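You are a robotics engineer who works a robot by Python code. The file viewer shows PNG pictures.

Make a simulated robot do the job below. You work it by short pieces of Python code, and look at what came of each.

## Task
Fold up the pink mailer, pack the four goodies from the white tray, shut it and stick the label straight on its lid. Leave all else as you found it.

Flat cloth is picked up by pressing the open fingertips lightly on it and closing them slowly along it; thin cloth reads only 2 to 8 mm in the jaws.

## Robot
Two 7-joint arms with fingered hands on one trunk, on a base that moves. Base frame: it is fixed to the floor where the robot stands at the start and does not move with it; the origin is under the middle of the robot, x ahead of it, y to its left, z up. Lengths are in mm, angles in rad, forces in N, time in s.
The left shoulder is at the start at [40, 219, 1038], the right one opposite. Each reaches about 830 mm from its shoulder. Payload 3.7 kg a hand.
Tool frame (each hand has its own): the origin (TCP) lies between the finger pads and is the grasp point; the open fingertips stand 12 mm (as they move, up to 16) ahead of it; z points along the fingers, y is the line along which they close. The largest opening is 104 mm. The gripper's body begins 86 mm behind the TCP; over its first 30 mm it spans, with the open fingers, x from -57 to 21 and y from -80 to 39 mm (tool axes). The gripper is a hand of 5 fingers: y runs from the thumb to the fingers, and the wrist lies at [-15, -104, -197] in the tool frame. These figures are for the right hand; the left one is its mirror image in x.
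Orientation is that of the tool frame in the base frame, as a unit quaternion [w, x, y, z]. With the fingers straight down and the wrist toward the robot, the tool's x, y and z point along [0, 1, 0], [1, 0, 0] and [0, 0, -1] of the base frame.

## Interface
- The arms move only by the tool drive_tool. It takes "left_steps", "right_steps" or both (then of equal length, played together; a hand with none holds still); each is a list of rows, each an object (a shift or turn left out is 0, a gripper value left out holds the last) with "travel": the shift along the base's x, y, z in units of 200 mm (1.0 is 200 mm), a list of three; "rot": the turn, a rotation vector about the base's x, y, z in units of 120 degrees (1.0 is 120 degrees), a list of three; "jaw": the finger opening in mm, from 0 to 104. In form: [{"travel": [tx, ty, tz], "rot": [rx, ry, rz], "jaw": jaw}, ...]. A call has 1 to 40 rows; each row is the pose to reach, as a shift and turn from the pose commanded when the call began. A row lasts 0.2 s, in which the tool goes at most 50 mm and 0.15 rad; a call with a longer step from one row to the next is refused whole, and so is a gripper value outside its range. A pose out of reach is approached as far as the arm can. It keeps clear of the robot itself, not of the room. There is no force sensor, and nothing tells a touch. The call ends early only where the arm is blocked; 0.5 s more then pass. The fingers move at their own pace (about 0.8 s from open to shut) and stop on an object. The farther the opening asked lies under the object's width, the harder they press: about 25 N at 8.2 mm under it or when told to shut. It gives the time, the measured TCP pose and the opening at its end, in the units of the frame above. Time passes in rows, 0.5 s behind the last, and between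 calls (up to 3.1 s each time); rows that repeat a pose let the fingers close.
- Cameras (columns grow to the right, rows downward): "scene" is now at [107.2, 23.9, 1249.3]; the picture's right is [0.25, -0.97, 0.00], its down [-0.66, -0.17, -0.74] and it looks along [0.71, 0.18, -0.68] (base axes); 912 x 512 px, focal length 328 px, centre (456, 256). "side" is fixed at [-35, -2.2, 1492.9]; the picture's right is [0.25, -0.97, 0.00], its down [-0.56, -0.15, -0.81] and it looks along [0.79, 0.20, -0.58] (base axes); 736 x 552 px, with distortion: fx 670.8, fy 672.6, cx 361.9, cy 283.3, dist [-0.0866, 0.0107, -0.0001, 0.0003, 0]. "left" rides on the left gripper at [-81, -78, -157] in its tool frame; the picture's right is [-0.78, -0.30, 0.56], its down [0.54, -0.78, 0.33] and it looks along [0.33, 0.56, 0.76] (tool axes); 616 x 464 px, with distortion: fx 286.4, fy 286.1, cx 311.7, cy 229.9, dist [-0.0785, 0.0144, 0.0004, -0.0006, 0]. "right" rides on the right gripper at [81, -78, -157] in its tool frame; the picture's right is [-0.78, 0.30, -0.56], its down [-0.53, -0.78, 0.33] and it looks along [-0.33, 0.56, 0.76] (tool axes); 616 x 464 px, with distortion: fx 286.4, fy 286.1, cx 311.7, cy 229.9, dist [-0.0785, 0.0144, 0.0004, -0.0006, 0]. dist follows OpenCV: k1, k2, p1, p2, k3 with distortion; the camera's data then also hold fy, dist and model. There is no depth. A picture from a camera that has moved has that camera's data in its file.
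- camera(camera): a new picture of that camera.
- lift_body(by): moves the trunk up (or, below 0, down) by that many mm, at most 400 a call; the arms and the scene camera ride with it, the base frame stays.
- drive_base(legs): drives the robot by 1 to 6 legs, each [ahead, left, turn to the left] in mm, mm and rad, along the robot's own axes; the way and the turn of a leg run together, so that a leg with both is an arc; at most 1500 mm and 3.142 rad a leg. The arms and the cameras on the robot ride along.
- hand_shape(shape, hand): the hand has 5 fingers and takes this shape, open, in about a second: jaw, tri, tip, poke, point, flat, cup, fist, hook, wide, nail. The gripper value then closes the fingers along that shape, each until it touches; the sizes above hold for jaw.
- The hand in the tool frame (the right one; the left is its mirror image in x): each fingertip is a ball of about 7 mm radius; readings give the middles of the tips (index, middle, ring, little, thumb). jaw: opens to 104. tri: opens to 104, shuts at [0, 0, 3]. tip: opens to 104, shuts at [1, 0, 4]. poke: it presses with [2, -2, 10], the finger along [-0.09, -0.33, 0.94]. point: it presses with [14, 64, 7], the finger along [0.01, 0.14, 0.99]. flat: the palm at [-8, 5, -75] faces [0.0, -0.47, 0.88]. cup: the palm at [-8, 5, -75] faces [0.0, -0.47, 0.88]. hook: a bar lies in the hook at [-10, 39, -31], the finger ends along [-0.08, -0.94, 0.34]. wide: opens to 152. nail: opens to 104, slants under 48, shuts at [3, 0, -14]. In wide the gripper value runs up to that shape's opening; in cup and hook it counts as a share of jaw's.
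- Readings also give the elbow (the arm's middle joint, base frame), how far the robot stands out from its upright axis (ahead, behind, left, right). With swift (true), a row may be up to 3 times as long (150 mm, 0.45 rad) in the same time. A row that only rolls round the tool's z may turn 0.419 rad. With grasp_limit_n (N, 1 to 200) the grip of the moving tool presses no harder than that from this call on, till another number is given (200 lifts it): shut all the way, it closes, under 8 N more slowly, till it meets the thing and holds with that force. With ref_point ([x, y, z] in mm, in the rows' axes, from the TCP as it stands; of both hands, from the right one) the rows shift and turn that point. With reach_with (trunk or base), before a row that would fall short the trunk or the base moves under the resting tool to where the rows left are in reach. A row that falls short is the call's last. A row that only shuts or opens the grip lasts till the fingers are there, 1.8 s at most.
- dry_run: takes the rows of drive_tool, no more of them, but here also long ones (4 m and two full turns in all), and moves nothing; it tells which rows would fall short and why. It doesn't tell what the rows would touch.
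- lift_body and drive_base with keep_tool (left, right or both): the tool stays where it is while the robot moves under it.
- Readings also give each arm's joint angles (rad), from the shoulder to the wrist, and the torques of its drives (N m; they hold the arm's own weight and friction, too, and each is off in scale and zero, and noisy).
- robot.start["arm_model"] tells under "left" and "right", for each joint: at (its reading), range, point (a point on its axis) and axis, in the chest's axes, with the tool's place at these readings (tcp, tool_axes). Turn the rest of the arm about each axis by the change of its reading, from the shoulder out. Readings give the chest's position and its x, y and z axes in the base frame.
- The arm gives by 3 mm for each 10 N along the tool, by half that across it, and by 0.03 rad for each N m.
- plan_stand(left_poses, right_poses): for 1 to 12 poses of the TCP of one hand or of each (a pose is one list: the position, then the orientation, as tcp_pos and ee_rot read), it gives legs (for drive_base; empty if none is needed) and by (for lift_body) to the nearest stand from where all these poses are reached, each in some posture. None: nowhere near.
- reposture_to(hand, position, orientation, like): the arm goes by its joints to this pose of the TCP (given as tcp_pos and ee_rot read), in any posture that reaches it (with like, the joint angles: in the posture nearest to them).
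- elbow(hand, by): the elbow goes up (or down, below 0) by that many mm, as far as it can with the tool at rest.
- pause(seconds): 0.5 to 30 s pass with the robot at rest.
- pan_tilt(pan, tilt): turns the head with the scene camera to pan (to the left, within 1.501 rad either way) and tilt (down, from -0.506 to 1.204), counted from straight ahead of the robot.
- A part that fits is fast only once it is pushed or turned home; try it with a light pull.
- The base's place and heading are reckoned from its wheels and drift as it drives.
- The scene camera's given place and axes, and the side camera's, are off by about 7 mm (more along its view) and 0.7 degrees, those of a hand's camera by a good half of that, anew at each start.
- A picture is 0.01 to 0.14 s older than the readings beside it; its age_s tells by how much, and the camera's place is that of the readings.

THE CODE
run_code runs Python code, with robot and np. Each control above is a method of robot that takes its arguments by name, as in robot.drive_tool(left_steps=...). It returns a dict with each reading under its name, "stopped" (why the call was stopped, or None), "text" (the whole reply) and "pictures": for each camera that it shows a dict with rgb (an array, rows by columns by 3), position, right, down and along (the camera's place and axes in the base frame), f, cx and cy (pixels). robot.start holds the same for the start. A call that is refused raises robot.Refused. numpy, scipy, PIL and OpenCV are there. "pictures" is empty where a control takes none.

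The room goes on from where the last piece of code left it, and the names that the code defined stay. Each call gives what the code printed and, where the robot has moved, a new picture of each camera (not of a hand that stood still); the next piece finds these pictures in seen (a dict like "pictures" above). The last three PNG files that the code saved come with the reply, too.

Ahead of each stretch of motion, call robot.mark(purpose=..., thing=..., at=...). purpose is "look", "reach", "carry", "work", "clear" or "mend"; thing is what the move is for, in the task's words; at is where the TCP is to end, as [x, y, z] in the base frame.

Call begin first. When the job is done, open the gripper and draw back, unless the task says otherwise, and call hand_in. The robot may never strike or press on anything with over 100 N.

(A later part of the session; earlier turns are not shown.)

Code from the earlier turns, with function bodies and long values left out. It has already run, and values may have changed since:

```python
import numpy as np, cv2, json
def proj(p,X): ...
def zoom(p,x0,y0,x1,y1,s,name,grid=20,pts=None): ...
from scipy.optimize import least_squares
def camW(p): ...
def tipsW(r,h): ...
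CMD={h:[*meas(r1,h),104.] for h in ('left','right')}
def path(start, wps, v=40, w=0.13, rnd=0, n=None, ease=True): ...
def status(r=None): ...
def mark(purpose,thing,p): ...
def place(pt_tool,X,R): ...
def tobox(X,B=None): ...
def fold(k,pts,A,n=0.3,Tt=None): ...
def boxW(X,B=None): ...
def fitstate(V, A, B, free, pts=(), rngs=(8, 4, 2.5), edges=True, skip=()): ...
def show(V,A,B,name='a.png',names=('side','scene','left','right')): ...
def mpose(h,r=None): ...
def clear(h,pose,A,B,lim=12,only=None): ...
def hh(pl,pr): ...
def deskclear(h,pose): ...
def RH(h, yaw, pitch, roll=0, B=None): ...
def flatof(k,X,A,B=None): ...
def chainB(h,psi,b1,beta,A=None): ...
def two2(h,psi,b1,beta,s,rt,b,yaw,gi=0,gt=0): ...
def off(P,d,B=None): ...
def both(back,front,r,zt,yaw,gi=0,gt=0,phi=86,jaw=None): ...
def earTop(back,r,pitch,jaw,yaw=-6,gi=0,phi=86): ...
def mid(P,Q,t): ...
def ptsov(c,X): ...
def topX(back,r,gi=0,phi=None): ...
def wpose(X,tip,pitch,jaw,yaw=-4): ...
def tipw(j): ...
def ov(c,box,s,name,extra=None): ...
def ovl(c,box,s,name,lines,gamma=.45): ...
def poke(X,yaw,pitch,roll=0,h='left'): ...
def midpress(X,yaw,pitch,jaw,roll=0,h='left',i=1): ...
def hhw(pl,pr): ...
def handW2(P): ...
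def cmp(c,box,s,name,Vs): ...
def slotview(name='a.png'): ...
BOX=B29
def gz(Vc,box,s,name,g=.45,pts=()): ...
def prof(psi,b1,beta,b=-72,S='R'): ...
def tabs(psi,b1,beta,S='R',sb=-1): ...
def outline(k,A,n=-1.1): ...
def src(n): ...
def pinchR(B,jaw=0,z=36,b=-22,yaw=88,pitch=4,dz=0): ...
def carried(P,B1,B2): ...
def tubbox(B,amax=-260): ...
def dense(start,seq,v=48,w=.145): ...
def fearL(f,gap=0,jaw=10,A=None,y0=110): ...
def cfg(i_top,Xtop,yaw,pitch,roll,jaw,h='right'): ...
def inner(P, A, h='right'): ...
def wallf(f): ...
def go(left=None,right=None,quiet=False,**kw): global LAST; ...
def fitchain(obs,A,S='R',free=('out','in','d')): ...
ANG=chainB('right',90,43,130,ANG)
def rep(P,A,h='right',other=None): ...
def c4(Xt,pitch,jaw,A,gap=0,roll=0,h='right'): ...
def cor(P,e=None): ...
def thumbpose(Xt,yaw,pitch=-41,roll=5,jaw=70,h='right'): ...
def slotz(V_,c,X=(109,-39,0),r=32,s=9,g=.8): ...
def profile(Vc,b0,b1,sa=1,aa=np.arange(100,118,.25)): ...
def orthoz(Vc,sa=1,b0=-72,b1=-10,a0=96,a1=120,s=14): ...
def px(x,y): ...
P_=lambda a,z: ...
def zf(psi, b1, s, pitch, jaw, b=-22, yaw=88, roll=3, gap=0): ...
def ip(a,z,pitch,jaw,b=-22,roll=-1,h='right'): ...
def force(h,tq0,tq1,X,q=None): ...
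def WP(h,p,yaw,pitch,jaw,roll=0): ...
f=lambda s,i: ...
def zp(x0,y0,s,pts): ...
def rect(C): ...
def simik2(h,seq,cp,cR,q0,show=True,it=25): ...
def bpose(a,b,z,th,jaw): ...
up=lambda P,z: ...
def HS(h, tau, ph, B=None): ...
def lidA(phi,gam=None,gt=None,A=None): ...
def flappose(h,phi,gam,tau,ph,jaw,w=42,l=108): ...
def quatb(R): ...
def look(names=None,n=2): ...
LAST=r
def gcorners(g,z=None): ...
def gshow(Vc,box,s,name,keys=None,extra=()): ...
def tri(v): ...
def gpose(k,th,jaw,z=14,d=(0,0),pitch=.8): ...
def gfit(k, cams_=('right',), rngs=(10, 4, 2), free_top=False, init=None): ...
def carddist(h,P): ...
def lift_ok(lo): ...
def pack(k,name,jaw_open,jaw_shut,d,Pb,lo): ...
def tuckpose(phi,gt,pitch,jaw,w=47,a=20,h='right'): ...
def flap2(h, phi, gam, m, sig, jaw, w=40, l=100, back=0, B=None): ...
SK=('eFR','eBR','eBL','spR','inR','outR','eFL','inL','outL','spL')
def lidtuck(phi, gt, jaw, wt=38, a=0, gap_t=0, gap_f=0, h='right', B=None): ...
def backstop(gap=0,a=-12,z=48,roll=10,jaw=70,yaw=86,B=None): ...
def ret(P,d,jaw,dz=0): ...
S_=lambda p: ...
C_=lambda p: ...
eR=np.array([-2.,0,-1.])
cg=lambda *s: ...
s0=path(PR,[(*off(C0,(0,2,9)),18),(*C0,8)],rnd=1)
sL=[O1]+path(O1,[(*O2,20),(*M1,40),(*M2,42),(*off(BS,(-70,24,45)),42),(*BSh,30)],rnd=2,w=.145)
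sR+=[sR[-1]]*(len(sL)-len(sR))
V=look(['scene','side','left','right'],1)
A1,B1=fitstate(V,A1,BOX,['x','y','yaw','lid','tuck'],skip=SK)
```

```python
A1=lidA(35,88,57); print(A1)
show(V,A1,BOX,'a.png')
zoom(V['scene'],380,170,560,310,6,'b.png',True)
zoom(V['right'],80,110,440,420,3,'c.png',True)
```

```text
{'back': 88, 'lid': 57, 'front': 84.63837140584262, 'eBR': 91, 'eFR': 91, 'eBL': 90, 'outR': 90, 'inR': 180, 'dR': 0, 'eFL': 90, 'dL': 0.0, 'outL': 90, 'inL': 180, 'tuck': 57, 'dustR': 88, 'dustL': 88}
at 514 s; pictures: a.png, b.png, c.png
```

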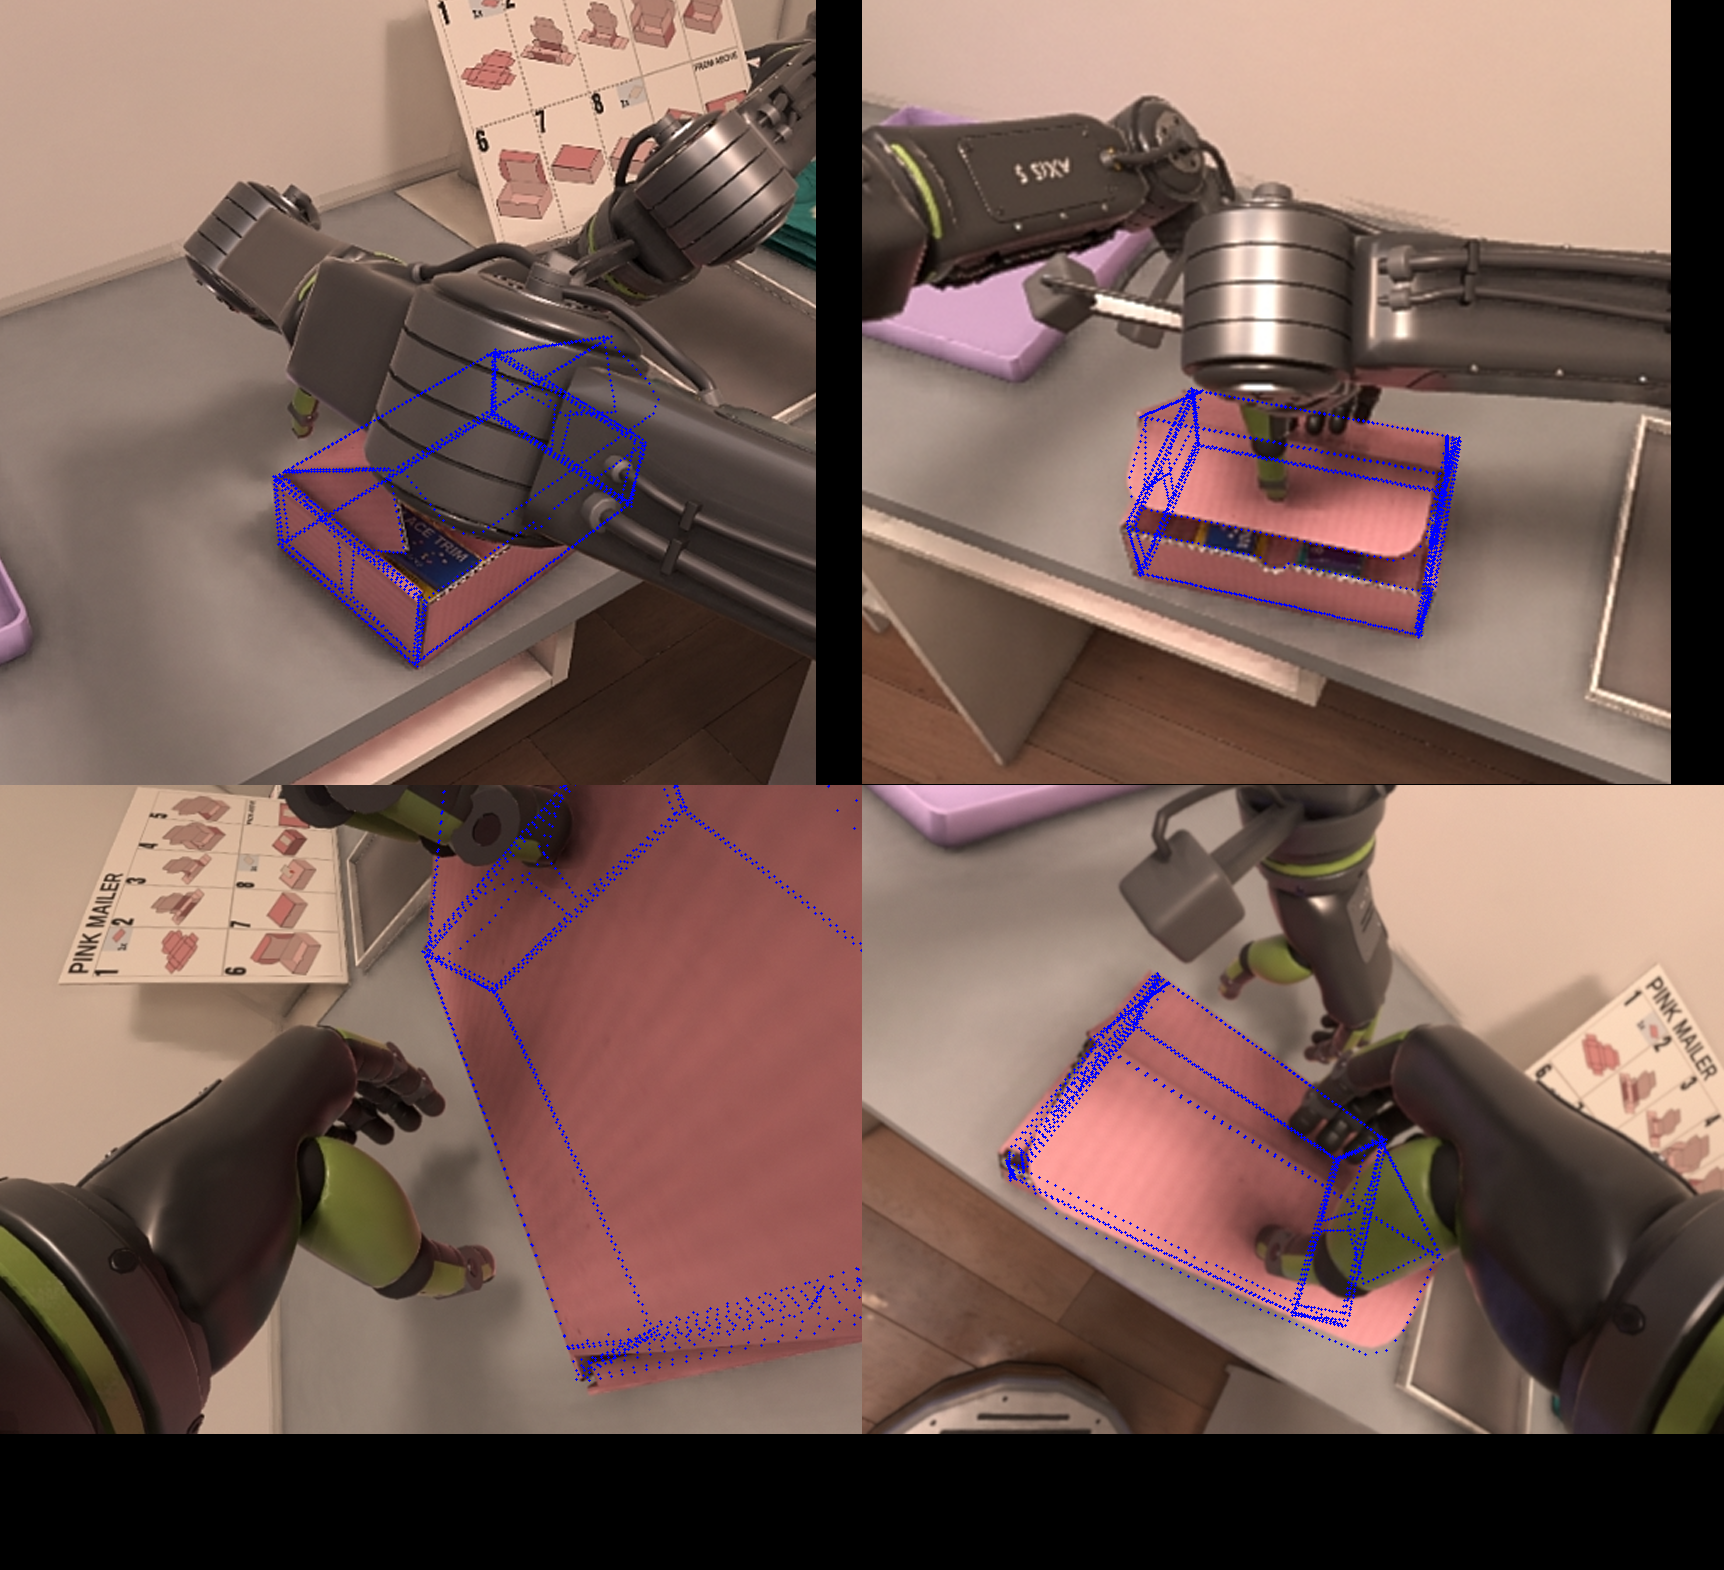

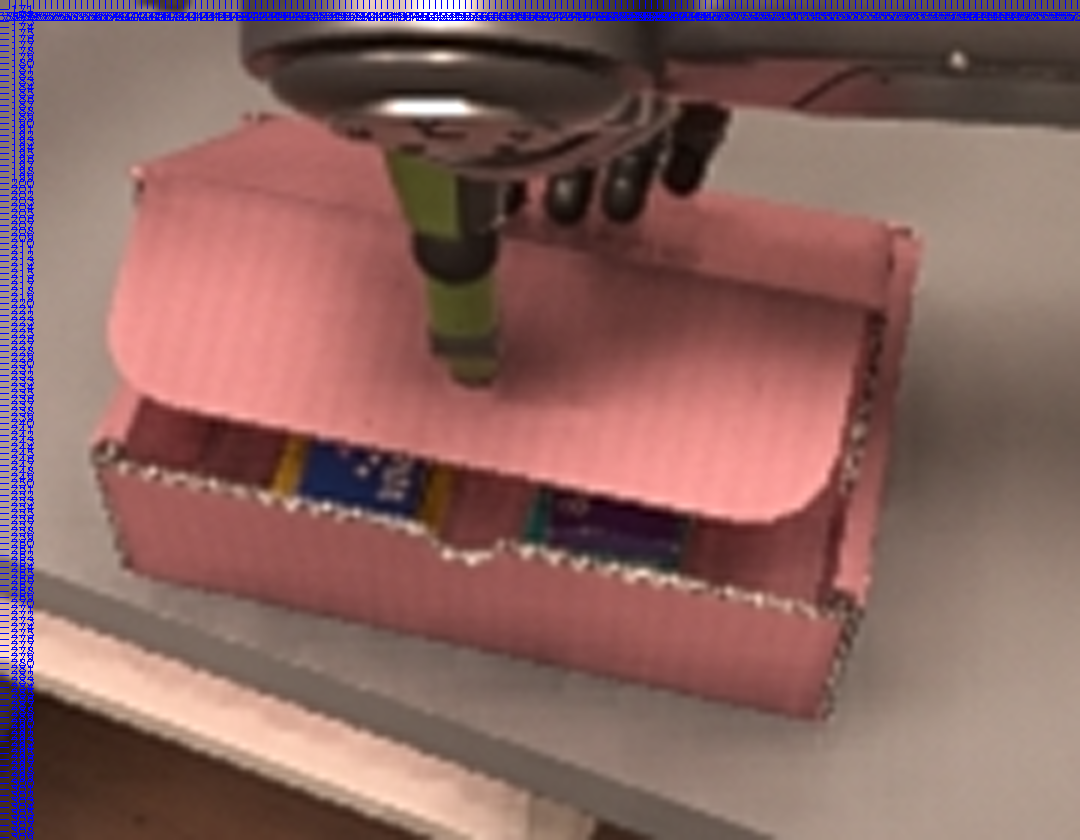

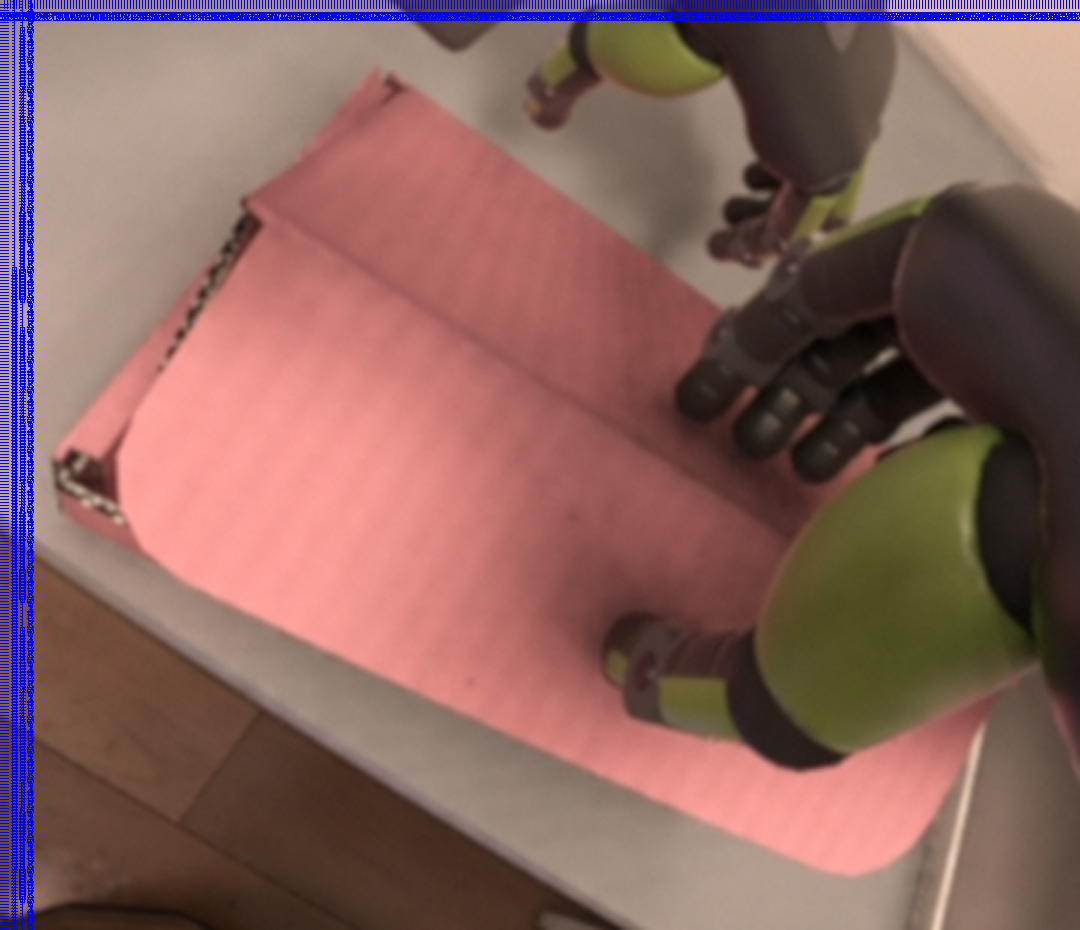

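```python
BOX=[np.array([29.,100.,0]),8.4,0.]
ANG=lidA(35,88,60)
print(eR)
BS=backstop(roll=14,yaw=86,a=-10)
print('BS',BS[0].round(1),tobox(BS[0],BOX) if True else '')
print(clear('left',BS,ANG,BOX,12),deskclear('left',BS) if 'deskclear' in globals() else '')
for s in [(35,60,46,36),(34,78,46,37),(33,100,46,38),(26,99,46,36),(20,97,46,34)]:
    P,l,p=lidtuck(*s,0,0)
    A=lidA(s[0],88,s[1])
    print(s,l,p,P[0].round(1),'tip',fold('tuck',(0,284+63),A,n=0)[0].round(1),fold('tuck',(0,284+63),A,n=-2.2)[0].round(1),clear('right',P,A,BOX,6),round(hh(BS,P)))
print('front top',fold('front',(20,-74-66),ANG,n=0),fold('front',(20,-74-66),ANG,n=-2.2))
```

```text
[-2.  0. -1.]
BS [  5.1 193.4  48. ] [-10.   95.9  48. ]
{'back': (-0.0, (-7, 49, -23)), 'lid': (-0.0, (-7, 49, -23))} (37.5, (-6, 43, 4))
(35, 60, 46, 36) 121 2 [ 36.   52.4 145.8] tip [  0.  -98.5 121.4] [  0.  -99.5 123.4] {'lid': (0.9, (-11, 31, 4)), 'tuck': (0.6, (0, -31, 3))} 46
(34, 78, 46, 37) 118 13 [ 35.9  53.3 137. ] tip [  0.  -87.9 102.3] [  0.  -89.4 103.8] {'lid': (1.0, (6, 31, 4)), 'tuck': (0.7, (0, -31, 3))} 44
(33, 100, 46, 38) 110 21 [ 34.9  60.1 126.4] tip [  0.  -68.3  86.1] [  0.  -70.4  86.9] {'lid': (1.1, (6, 31, 4)), 'tuck': (0.9, (0, -31, 3))} 43
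(26, 99, 46, 36) 108 25 [ 35.7  54.5 112.6] tip [  0.  -70.8  68.6] [  0.  -72.9  69.2] {'lid': (1.1, (6, 31, 4)), 'tuck': (0.9, (0, -31, 3))} 44
(20, 97, 46, 34) 107 28 [ 36.3  50.5 100.7] tip [  0.  -72.4  53.6] [  0.  -74.5  54.1] {'lid': (1.0, (-11, 31, 4)), 'tuck': (1.0, (0, -31, 3))} 48
front top [[ 20.1        -79.87104114  65.40519984]] [[ 20.1        -82.06141563  65.19962842]]
at 514 s; pictures: none, as the robot has not moved
```

```python
BSc=(BS[0]+np.array([0.5,4.5,1]),BS[1],BS[2])
sl_=path(CMD['left'],[BSc],v=14)
mark('reach','back wall of the pink mailer',BSc[0])
go(left=sl_,quiet=True)
tq0=LAST['right_joint torques']
sr_=path(CMD['right'],[cg(34,78,46,37,0,0),cg(33,100,46,38,0,0)],v=9,w=.08)
print(len(sr_))
mark('work','tuck of the pink mailer lid',sr_[-1][0])
go(right=sr_)
V=look(['scene','side','left','right'],1)
show(V,lidA(33,88,100),BOX,'a.png')
```

```text
6
left p [  4.3 193.4  50. ] err [-1.3 -4.5  1. ] rot err [ 0.3 -0.1  0.1] gap 68.9 q [ 1.62  0.08 -2.15  0.82 -0.44  0.79  1.56]
   tips [[-6.1, 41.3, 3.1], [11.1, 41.5, 4.0], [27.6, 41.9, -0.1], [42.9, 44.7, -12.9], [0.9, -43.1, 3.3]] tq [16.6, -1.03, 3.8, -2.61, 0.44, -0.03, 0.19]
right p [ 34.9  60.3 128.2] err [2.  0.3 2.8] rot err [-0.2  0.4  0.2] gap 47.0 q [ 1.52  0.23 -1.75  2.03  0.53 -1.89  1.98]
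   tips [[5.9, 30.3, 3.8], [-11.0, 29.9, 3.9], [-27.3, 30.0, 0.3], [-41.7, 32.2, -12.2], [0.2, -31.9, 2.8]] tq [15.61, 0.95, 2.75, 0.02, -1.32, -0.06, 0.08]
t 517.1 stopped None chest [391.4, -363.7, 1205.4]
at 517 s; pictures: scene, right, left, side, a.png
```

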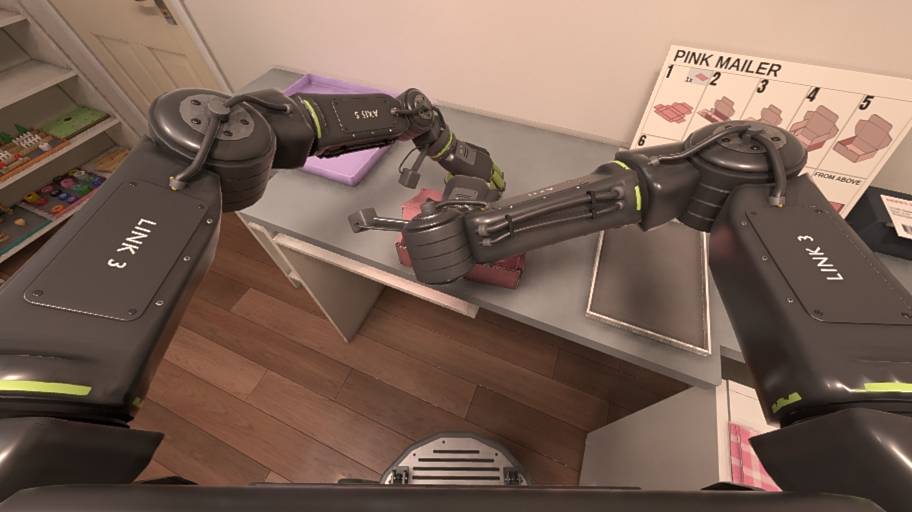

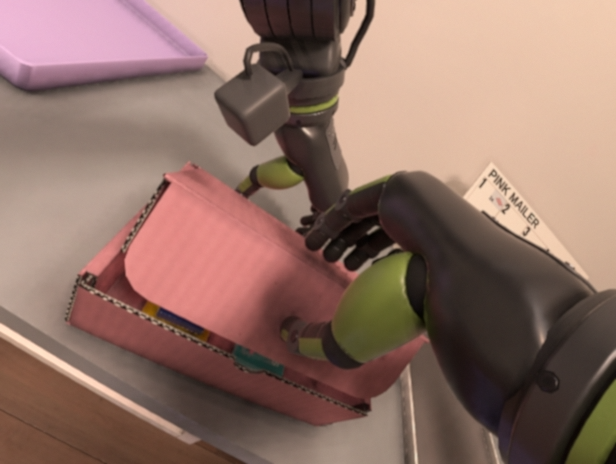

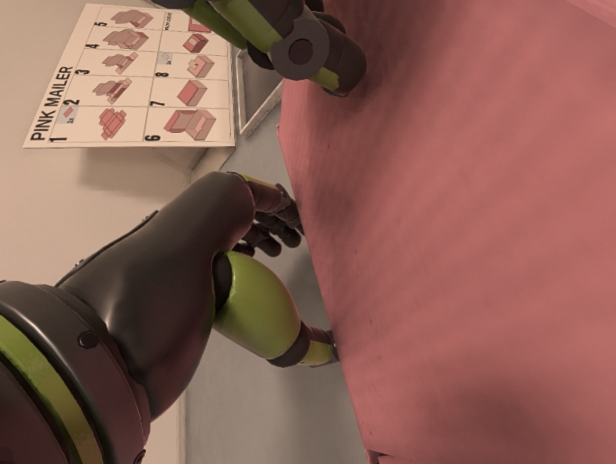

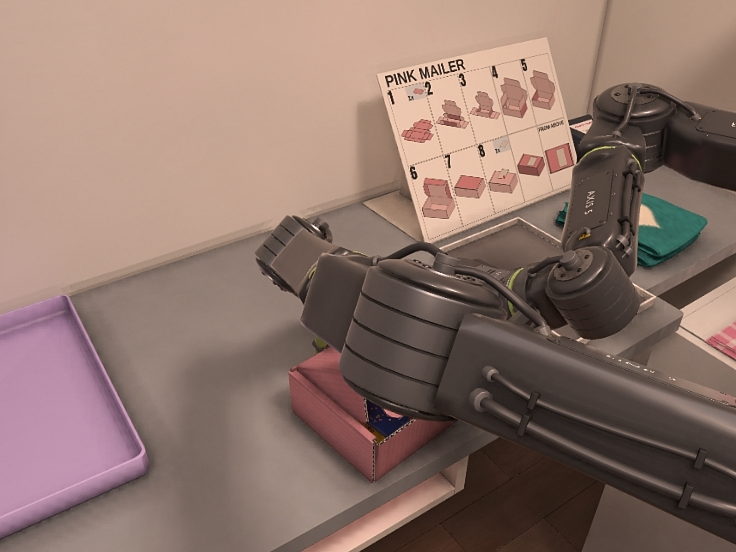

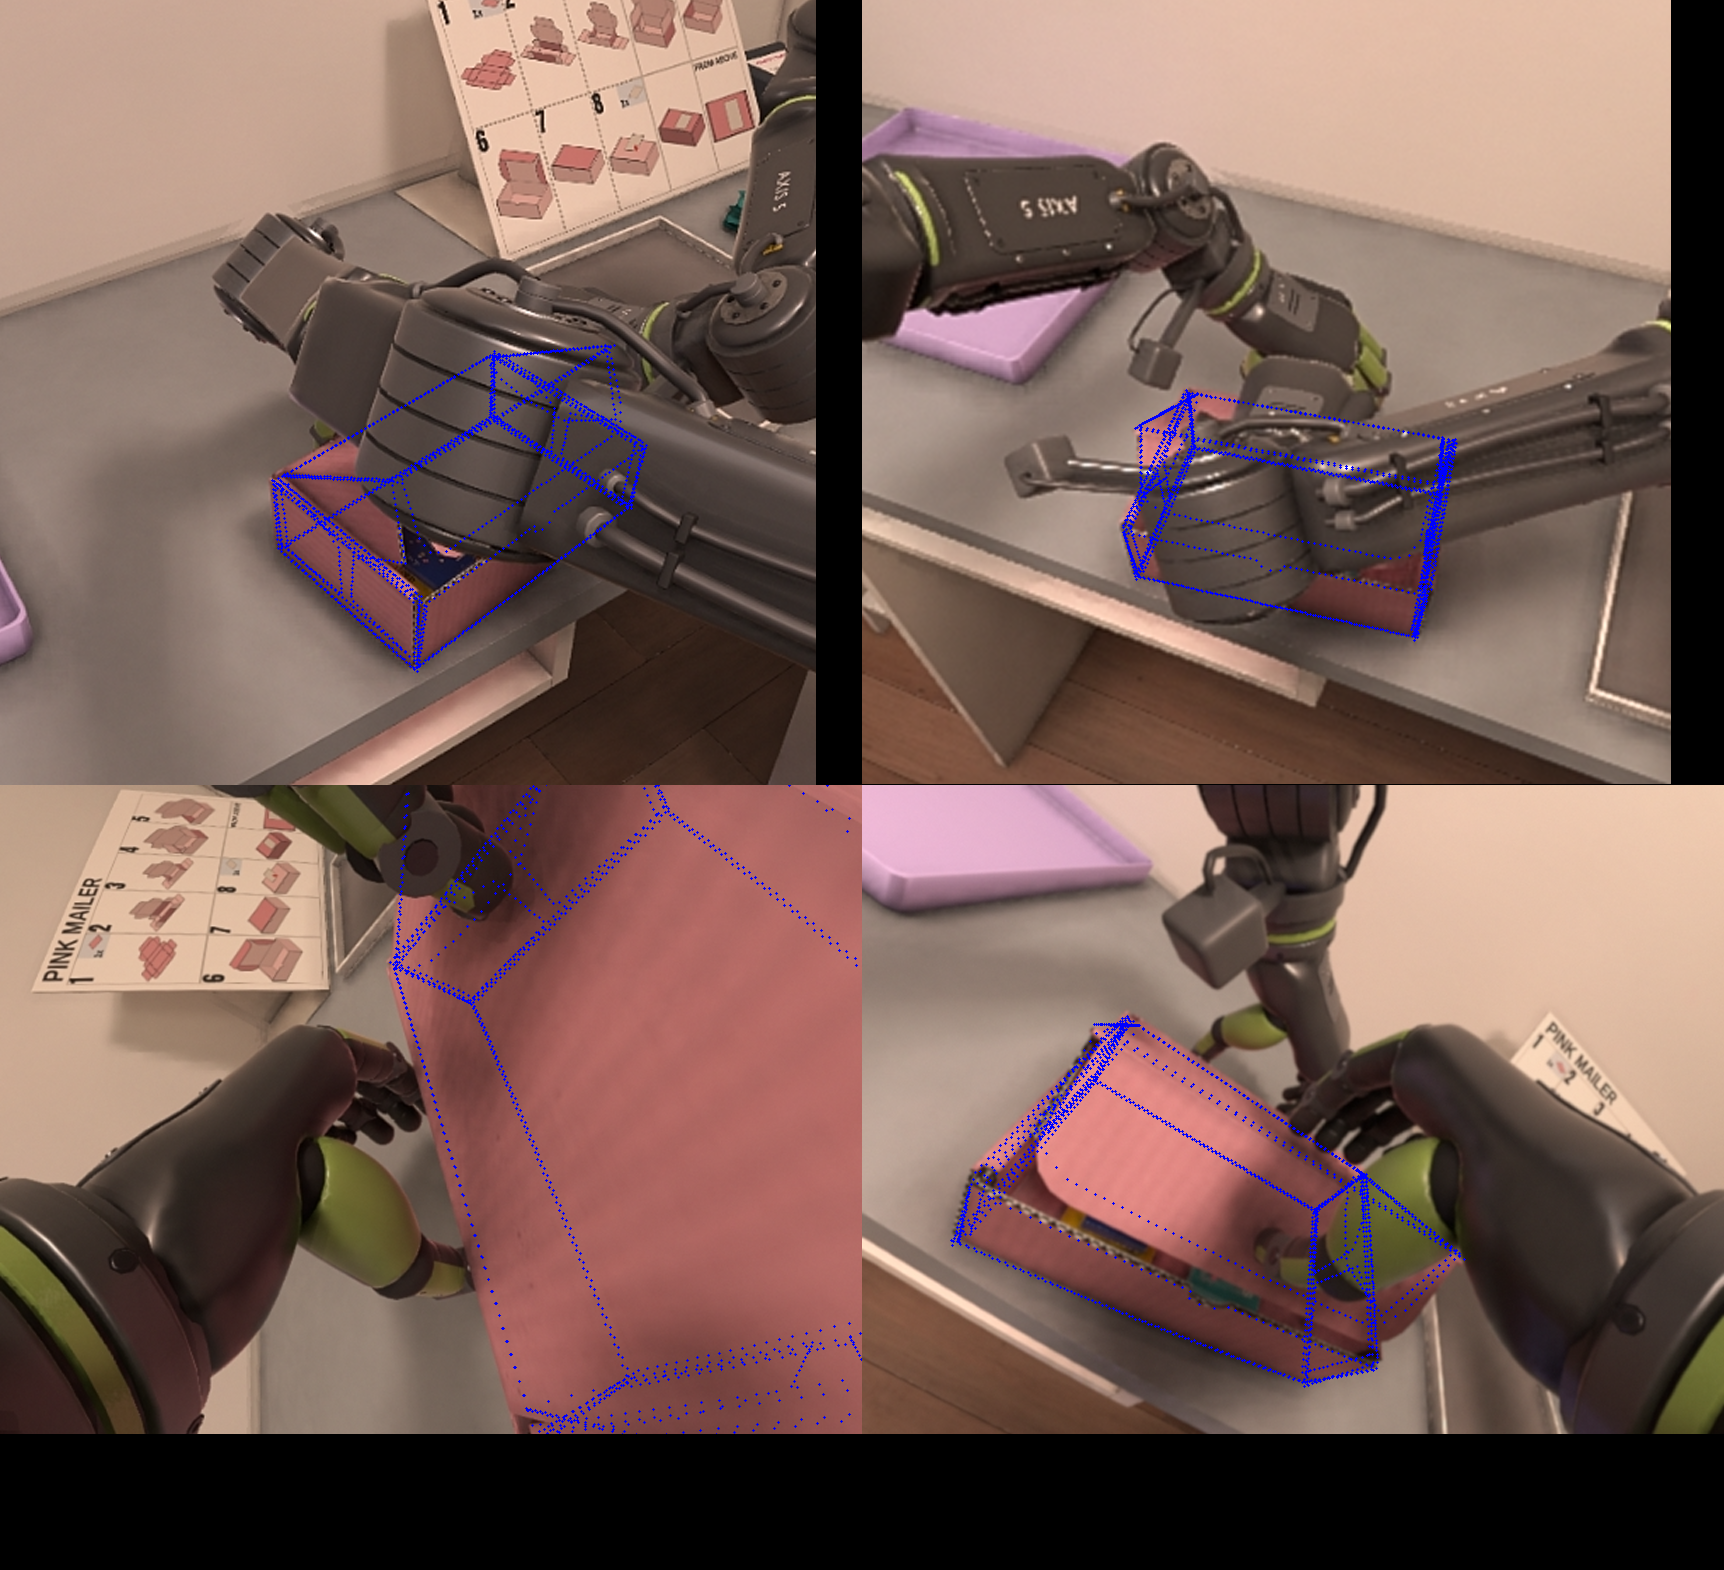

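```python
zoom(V['right'],50,150,450,440,3,'b.png',50)
A2,B2=fitstate({'right':V['right']},lidA(32,88,88),BOX,['lid','tuck'],skip=SK)
show(V,A2,B2,'a.png')
print(fold('tuck',(0,284+63),A2,n=-2.2))
```

```text
fit {'lid': 62.6, 'tuck': 84.4} {'front': 23, 'tuck': 21, 'dustL': 2} pts 
[[  0.         -86.46998822  85.98363221]]
at 517 s; pictures: b.png, a.png
```

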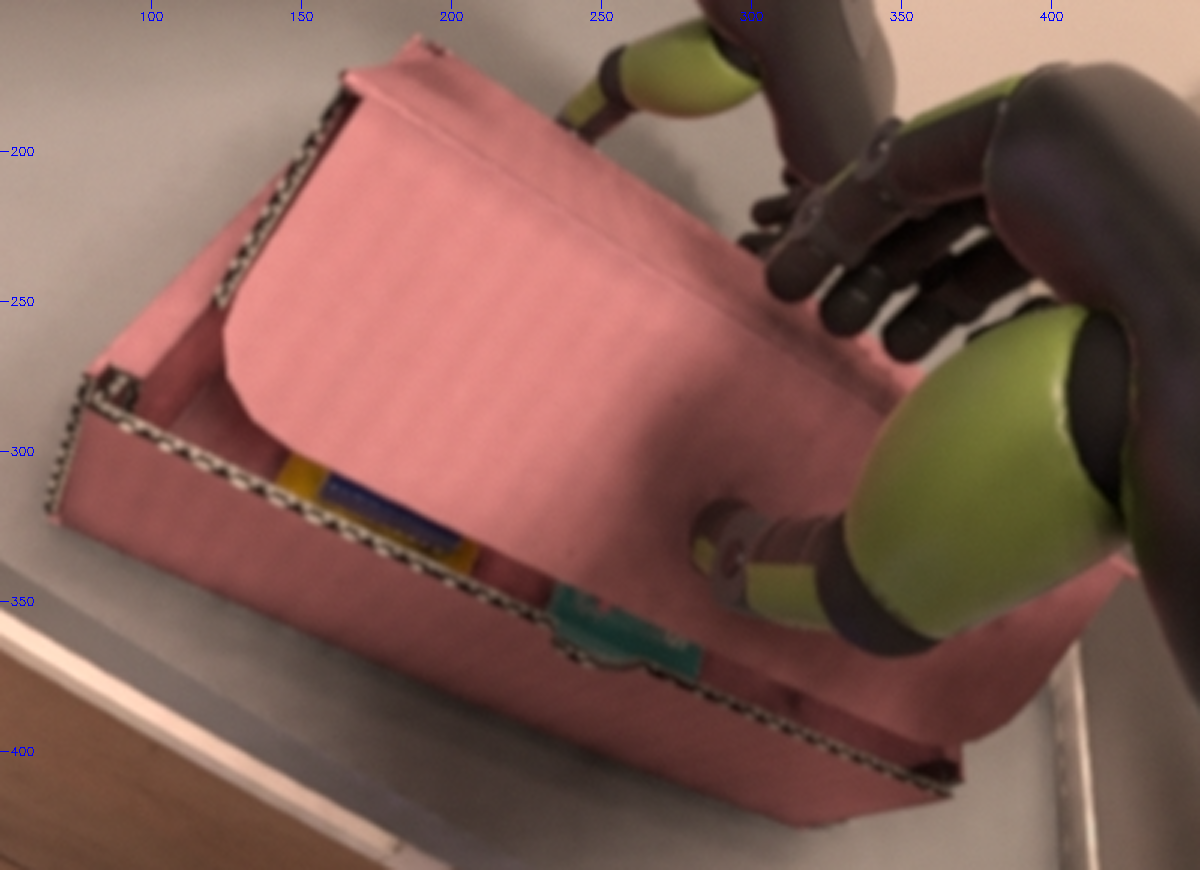

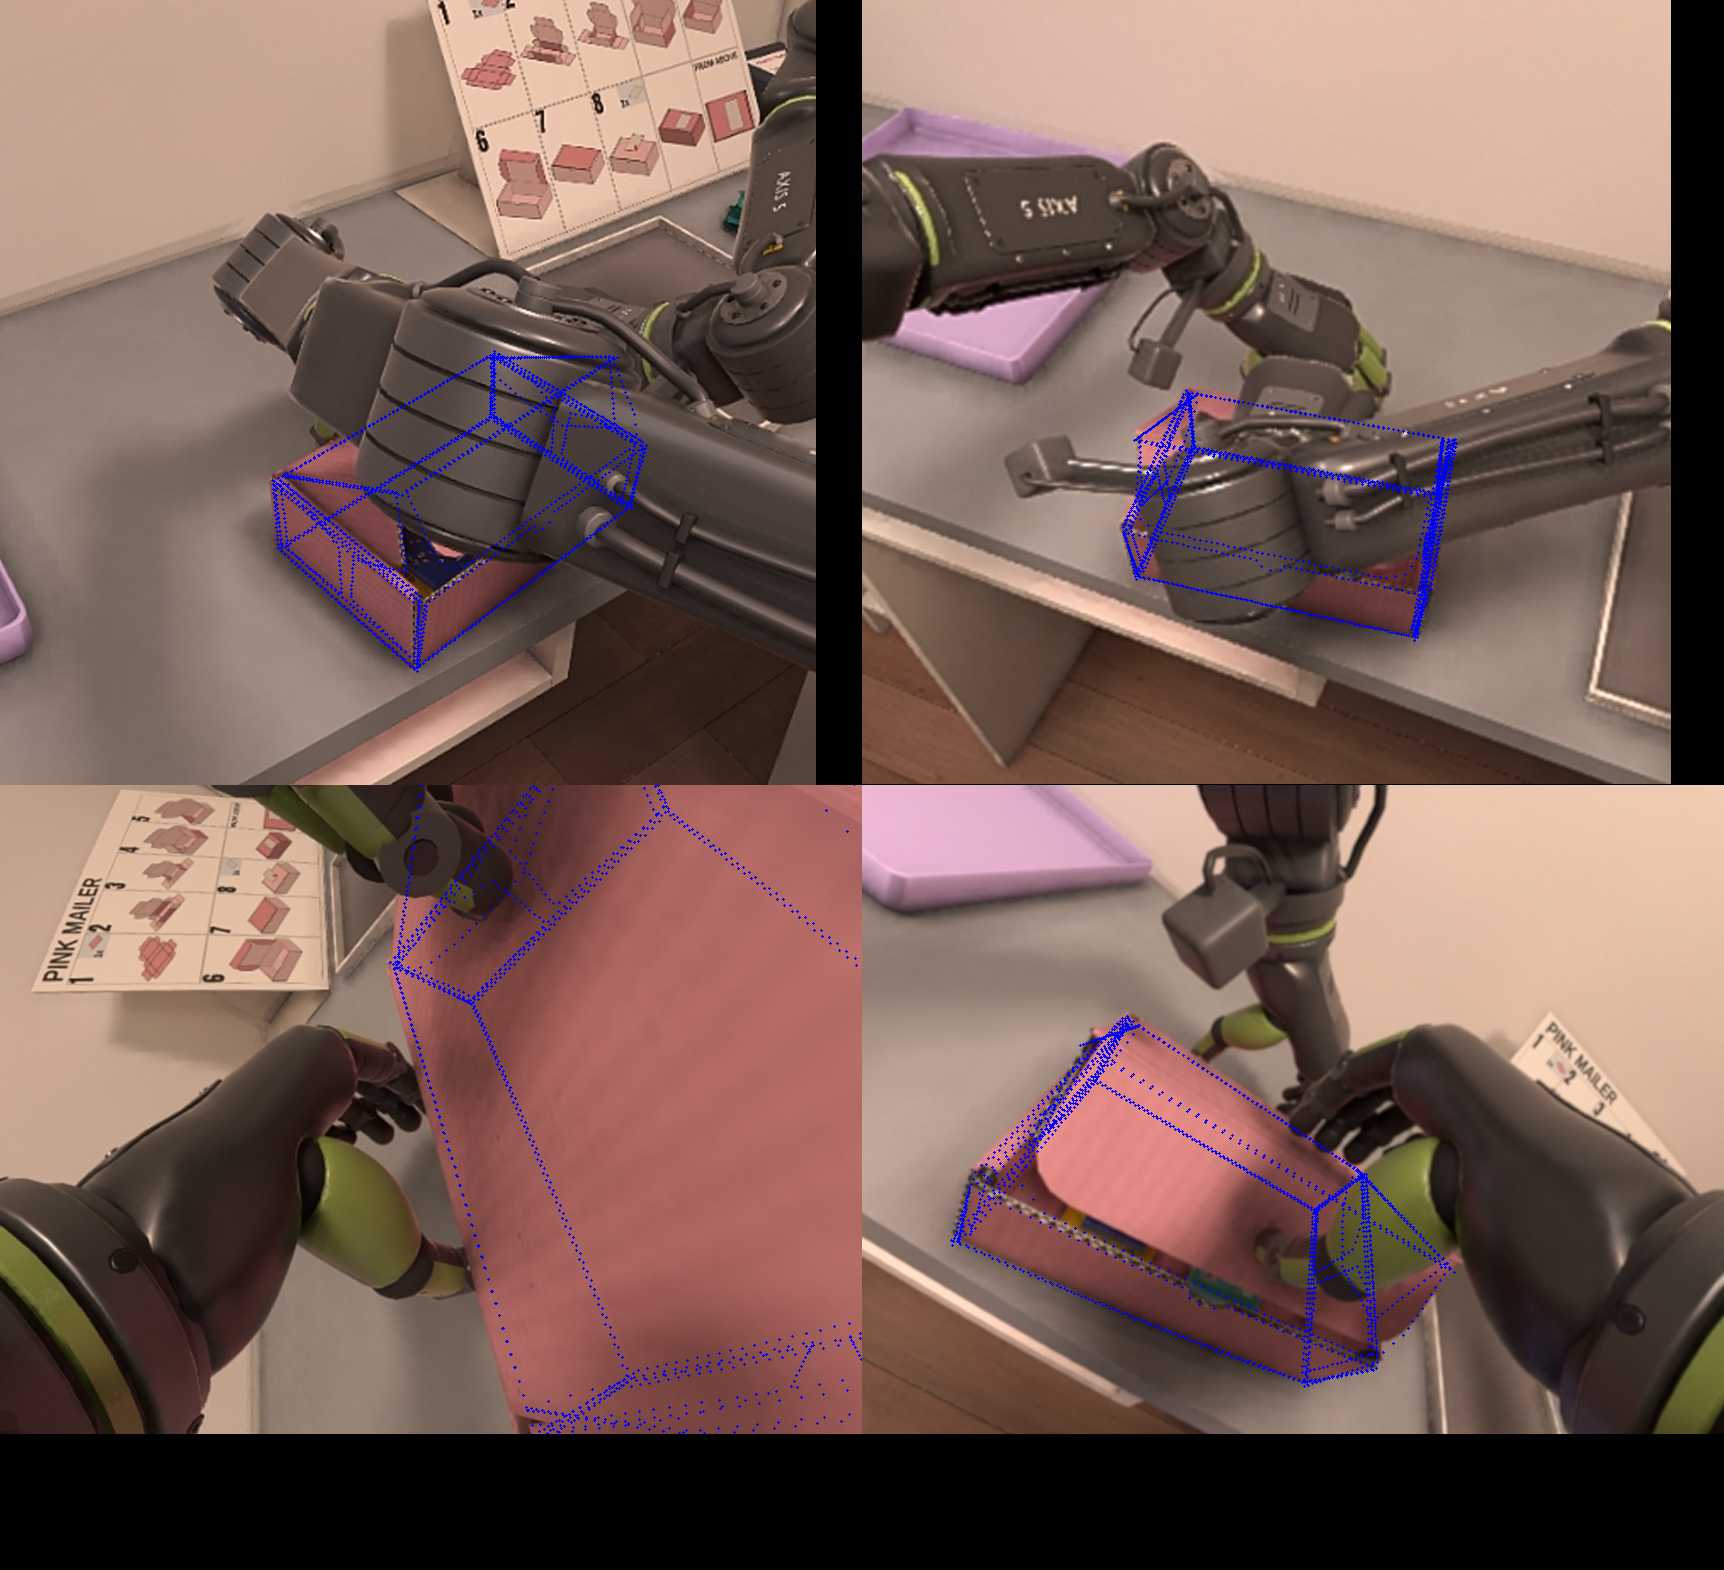

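```python
cR_=V['right']
def linedist(cam,X0,X1,uv):
    Xs=X0+(X1-X0)*np.linspace(-.3,1.3,200)[:,None]; U=proj(cam,Xs); d=np.linalg.norm(U-uv,axis=1); i=min(max(d.argmin(),1),198); t=U[i+1]-U[i-1]; t/=np.linalg.norm(t); return (uv-U[i])@np.array([-t[1],t[0]])
def resid(x):
    A={**ANG,'back':x[0],'lid':x[1],'tuck':x[2],'front':x[6]}; B=[np.array([x[3],x[4],0]),x[5],0]
    W_=lambda k,xy,n:boxW(fold(k,xy,A,n=n),B)[0]
    r=[]
    r+=list(proj(cR_,W_('lid',(-106,284),-2.2)[None])[0]-(165,175))
    r+=list(proj(cR_,W_('lid',(106,284),-2.2)[None])[0]-(427,340))
    for uv in [(148.3,300.7),(235,344.3),(345,395)]: r.append(linedist(cR_,W_('tuck',(-80,347),-2.2),W_('tuck',(80,347),-2.2),np.array(uv)))
    for uv in [(100,293),(200,341),(300,385),(360,411)]: r.append(linedist(cR_,W_('front',(-100,-140),-1.1),W_('front',(100,-140),-1.1),np.array(uv)))
    for uv in [(70,324),(190,376),(310,423)]: r.append(linedist(cR_,W_('front',(-100,-74),-2.2),W_('front',(100,-74),-2.2),np.array(uv)))
    for uv in [(203,168),(240,194),(295,231)]: r.append(linedist(cR_,W_('lid',(-100,140.5),-2.2),W_('lid',(100,140.5),-2.2),np.array(uv)))
    r+=list((x-np.array([88,59,95,29,100,8.4,84.6]))/np.array([3,20,20,2,2,1,2]))
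    return np.array(r)
s=least_squares(resid,np.array([88,59,95,29,100,8.4,84.6])); print(s.x.round(1),s.fun.round(1))
x=s.x; A2={**ANG,'back':x[0],'lid':x[1],'tuck':x[2],'front':x[6]}; B2=[np.array([x[3],x[4],0]),x[5],0]
print('tip',fold('tuck',(0,347),A2,n=-2.2),'front',fold('front',(20,-140),A2,n=0),'phi',180-x[0]-x[1])
print(clear('right',mpose('right'),A2,B2,8))
show(V,A2,B2,'a.png')
```

```text
[ 86.6  63.5  87.1  30.3 103.9   8.1  85.8] [-0.  -0.4 -0.2  0.4 -1.   0.3  1.   0.2  0.1 -0.6  0.1  0.1 -0.3 -0.3
 -0.6  0.3  0.3 -0.5  0.2 -0.4  0.6  1.9 -0.3  0.6]
tip [[  0.         -82.34096647  85.281089  ]] front [[ 20.1        -78.51705187  65.50393388]] phi 29.819234161018223
{'lid': (6.2, (-11, 31, 4)), 'tuck': (-0.4, (0, -31, 3))}
at 517 s; pictures: a.png
```

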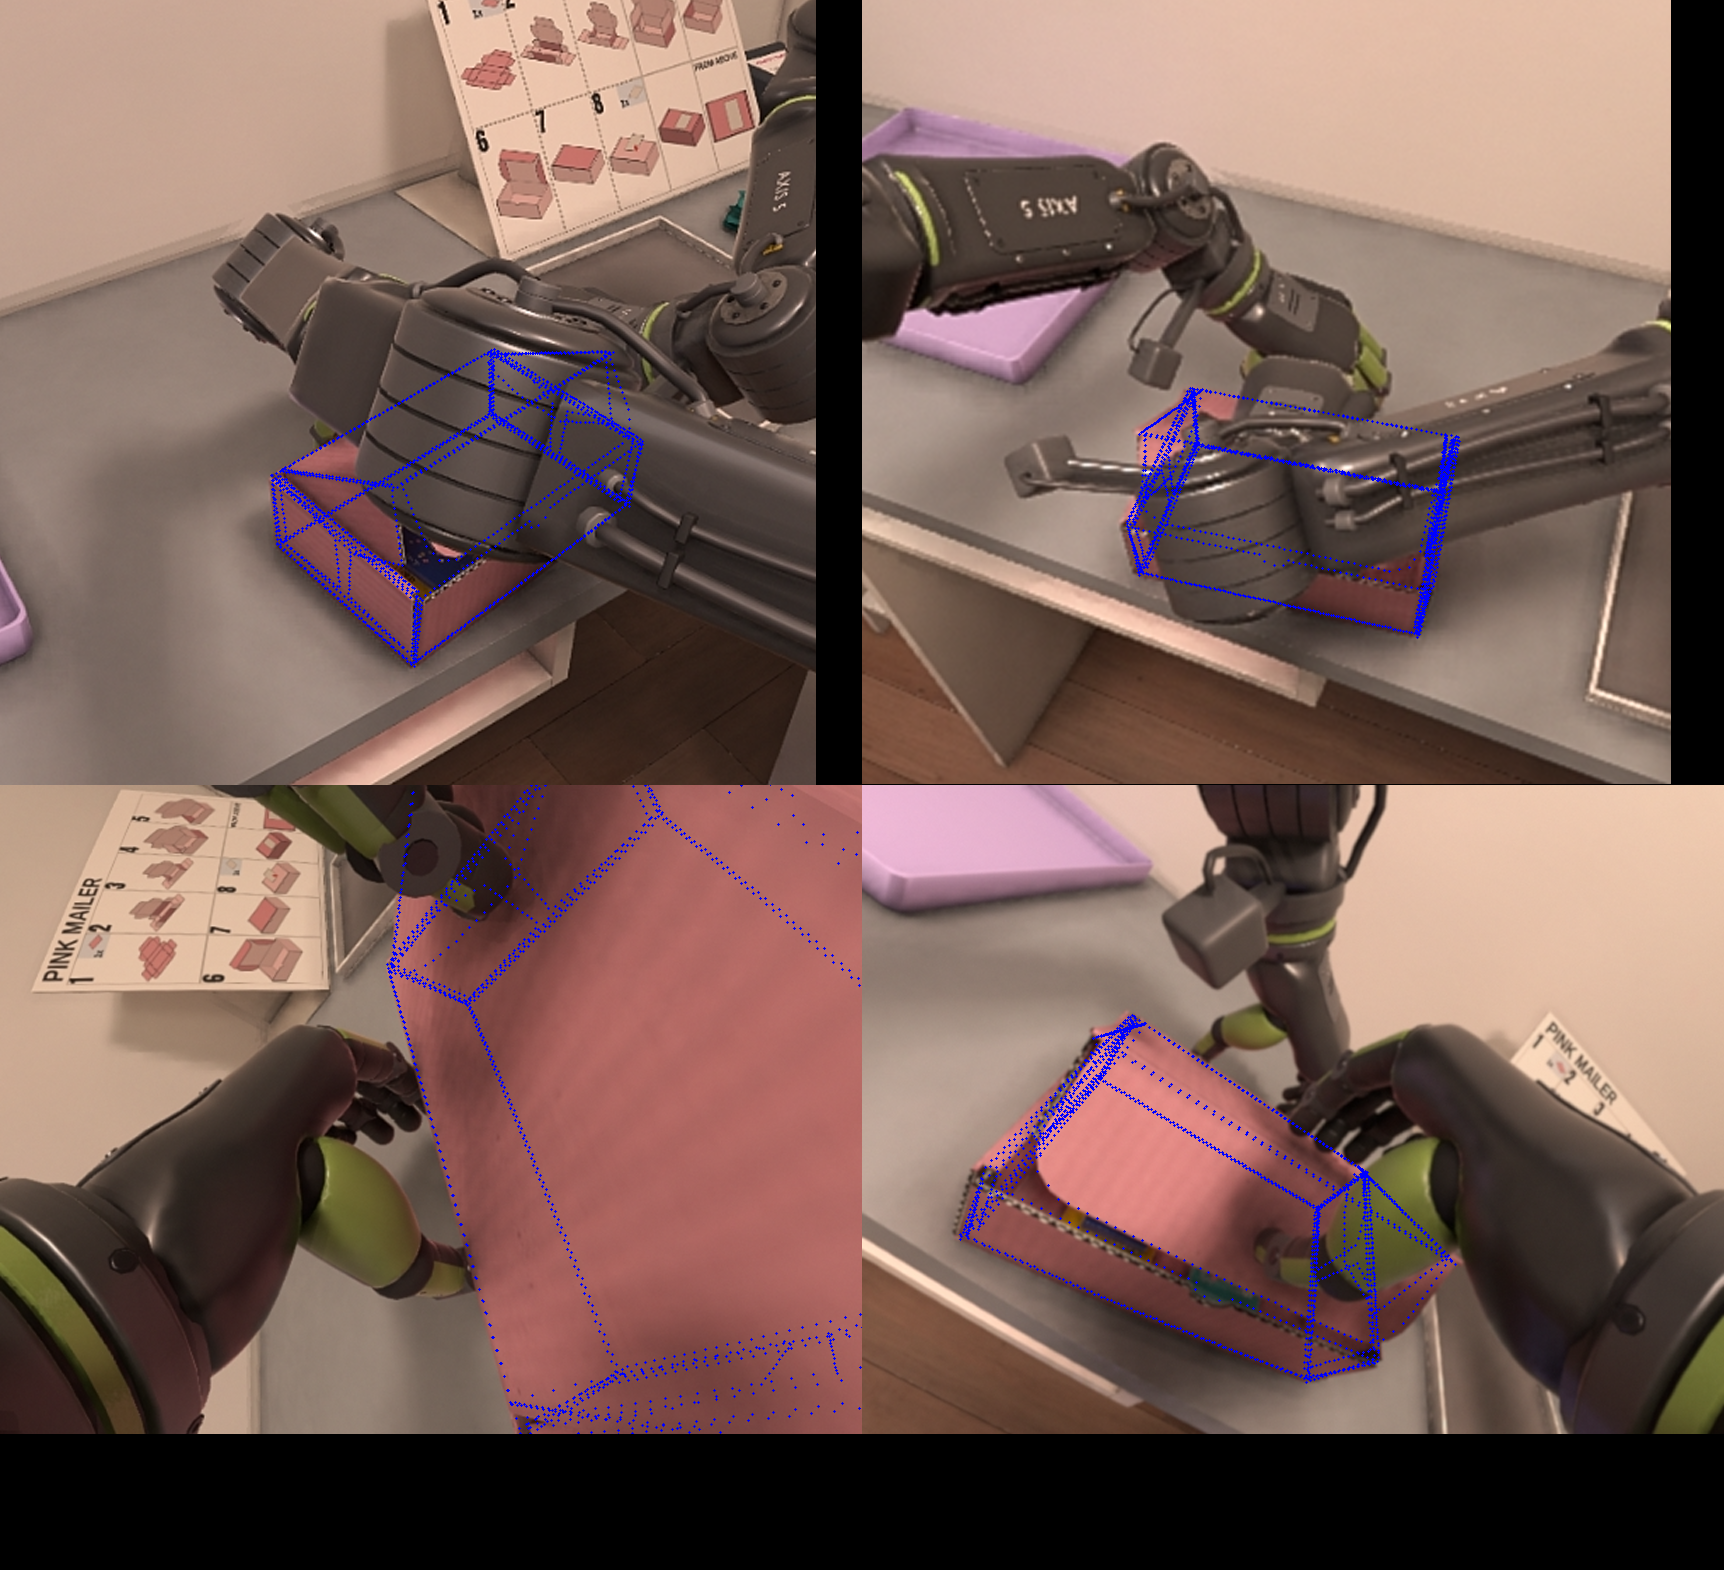

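```python
BOX=B2; ANG=A2
Pm=mpose('right'); print(Pm[0].round(1),Pm[2])
th=tipsW(LAST,'right')[4] if 'tipsW' in globals() else None
```

```text
[ 34.9  60.3 128.2] 47.0
at 517 s; pictures: none, as the robot has not moved
```

```python
T_=tipsW(LAST,'right'); print(tobox(T_,BOX).round(1))
print(flatof('tuck',T_[4],ANG,BOX))
def AA(phi,gt): return {**ANG,'lid':180-ANG['back']-phi,'tuck':gt}
f0=flatof('tuck',T_[4],ANG,BOX)
for phi,gt in [(30,87),(29,96),(28,101),(25,100),(22,99),(20,98),(18,97),(15,95)]:
    A=AA(phi,gt); X=fold('tuck',f0[:2],A,n=f0[2])[0]
    print(phi,gt,'thumb',X.round(1),'tip',fold('tuck',(0,347),A,n=-2.2)[0].round(1))
```

```text
[[ -7.7 -14.1 135.4]
 [  9.2 -14.3 135. ]
 [ 25.5 -15.3 138.3]
 [ 40.1 -17.6 150.7]
 [ -1.6 -72.6 114.3]]
[ -1.59434442 317.4650836   -9.71585235]
30 87 thumb [ -1.6 -72.5 114.8] tip [  0.  -82.4  85.8]
29 96 thumb [ -1.6 -69.3 108.5] tip [  0.  -74.   78.2]
28 101 thumb [ -1.6 -67.5 104.2] tip [  0.  -69.   73.6]
25 100 thumb [ -1.6 -69.8  96.8] tip [  0.  -70.3  66.2]
22 99 thumb [ -1.6 -71.8  89.3] tip [  0.  -71.1  58.7]
20 98 thumb [ -1.6 -73.1  84.3] tip [  0.  -71.9  53.7]
18 97 thumb [ -1.6 -74.1  79.3] tip [  0.  -72.4  48.7]
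15 95 thumb [ -1.6 -75.7  71.8] tip [  0.  -73.5  41.3]
at 517 s; pictures: none, as the robot has not moved
```

```python
e_=Pm[0]-CMD['right'][0]
def TH(b,z,pitch,jaw=46):
    R=RH('right',0,pitch,0,BOX); return (place(np.array([0.2,-31.9,2.8]),boxW((-1.6,b,z),BOX).ravel(),R)-e_,R,jaw)
print(TH(-72.6,114.3,21)[0]-CMD['right'][0])
w=[TH(-67.5,108,22),TH(-66.5,103,23),TH(-68.3,96.5,24.5)]
for P,s in zip(w,[(29,97),(28,101),(25,100)]): print(clear('right',(P[0]+e_,P[1],P[2]),AA(*s),BOX,8))
sr_=path(CMD['right'],w,v=6,w=.08); print(len(sr_))
mark('work','tuck of the pink mailer lid',sr_[-1][0])
go(right=sr_)
V=look(['scene','side','left','right'],1)
show(V,AA(25,100),BOX,'a.png')
zoom(V['right'],50,150,450,440,3,'b.png',50)
```

```text
[ 0.17443041 -0.0394807   0.14596278]
{'lid': (5.8, (-11, 31, 4)), 'tuck': (-1.7, (0, -31, 3))}
{'lid': (4.4, (-11, 31, 4)), 'tuck': (-1.8, (0, -31, 3))}
{'lid': (4.3, (6, 31, 4)), 'tuck': (-2.1, (0, -31, 3))}
5
left p [  4.5 193.3  50. ] err [-1.1 -4.6  1. ] rot err [0.2 0.  0. ] gap 69.2 q [ 1.62  0.08 -2.15  0.82 -0.44  0.79  1.56]
   tips [[-5.8, 41.7, 4.2], [11.1, 41.5, 4.0], [27.6, 41.9, -0.1], [42.9, 44.7, -12.9], [-0.3, -42.1, 3.2]] tq [16.43, -0.63, 3.63, -2.0, 0.56, 0.43, 0.19]
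right p [ 34.5  62.1 112.7] err [ 1.9 -1.3  3.2] rot err [-0.2  0.1  0. ] gap 45.4 q [ 1.48  0.2  -1.81  2.01  0.44 -1.91  2.01]
   tips [[5.9, 30.3, 3.8], [-11.0, 29.9, 3.9], [-27.3, 30.0, 0.3], [-41.7, 32.2, -12.2], [-0.7, -29.9, 3.4]] tq [15.85, 0.12, 2.66, -0.09, -1.79, -0.17, 0.15]
t 518.7 stopped None chest [391.3, -363.8, 1205.4]
at 519 s; pictures: scene, right, side, a.png, b.png
```

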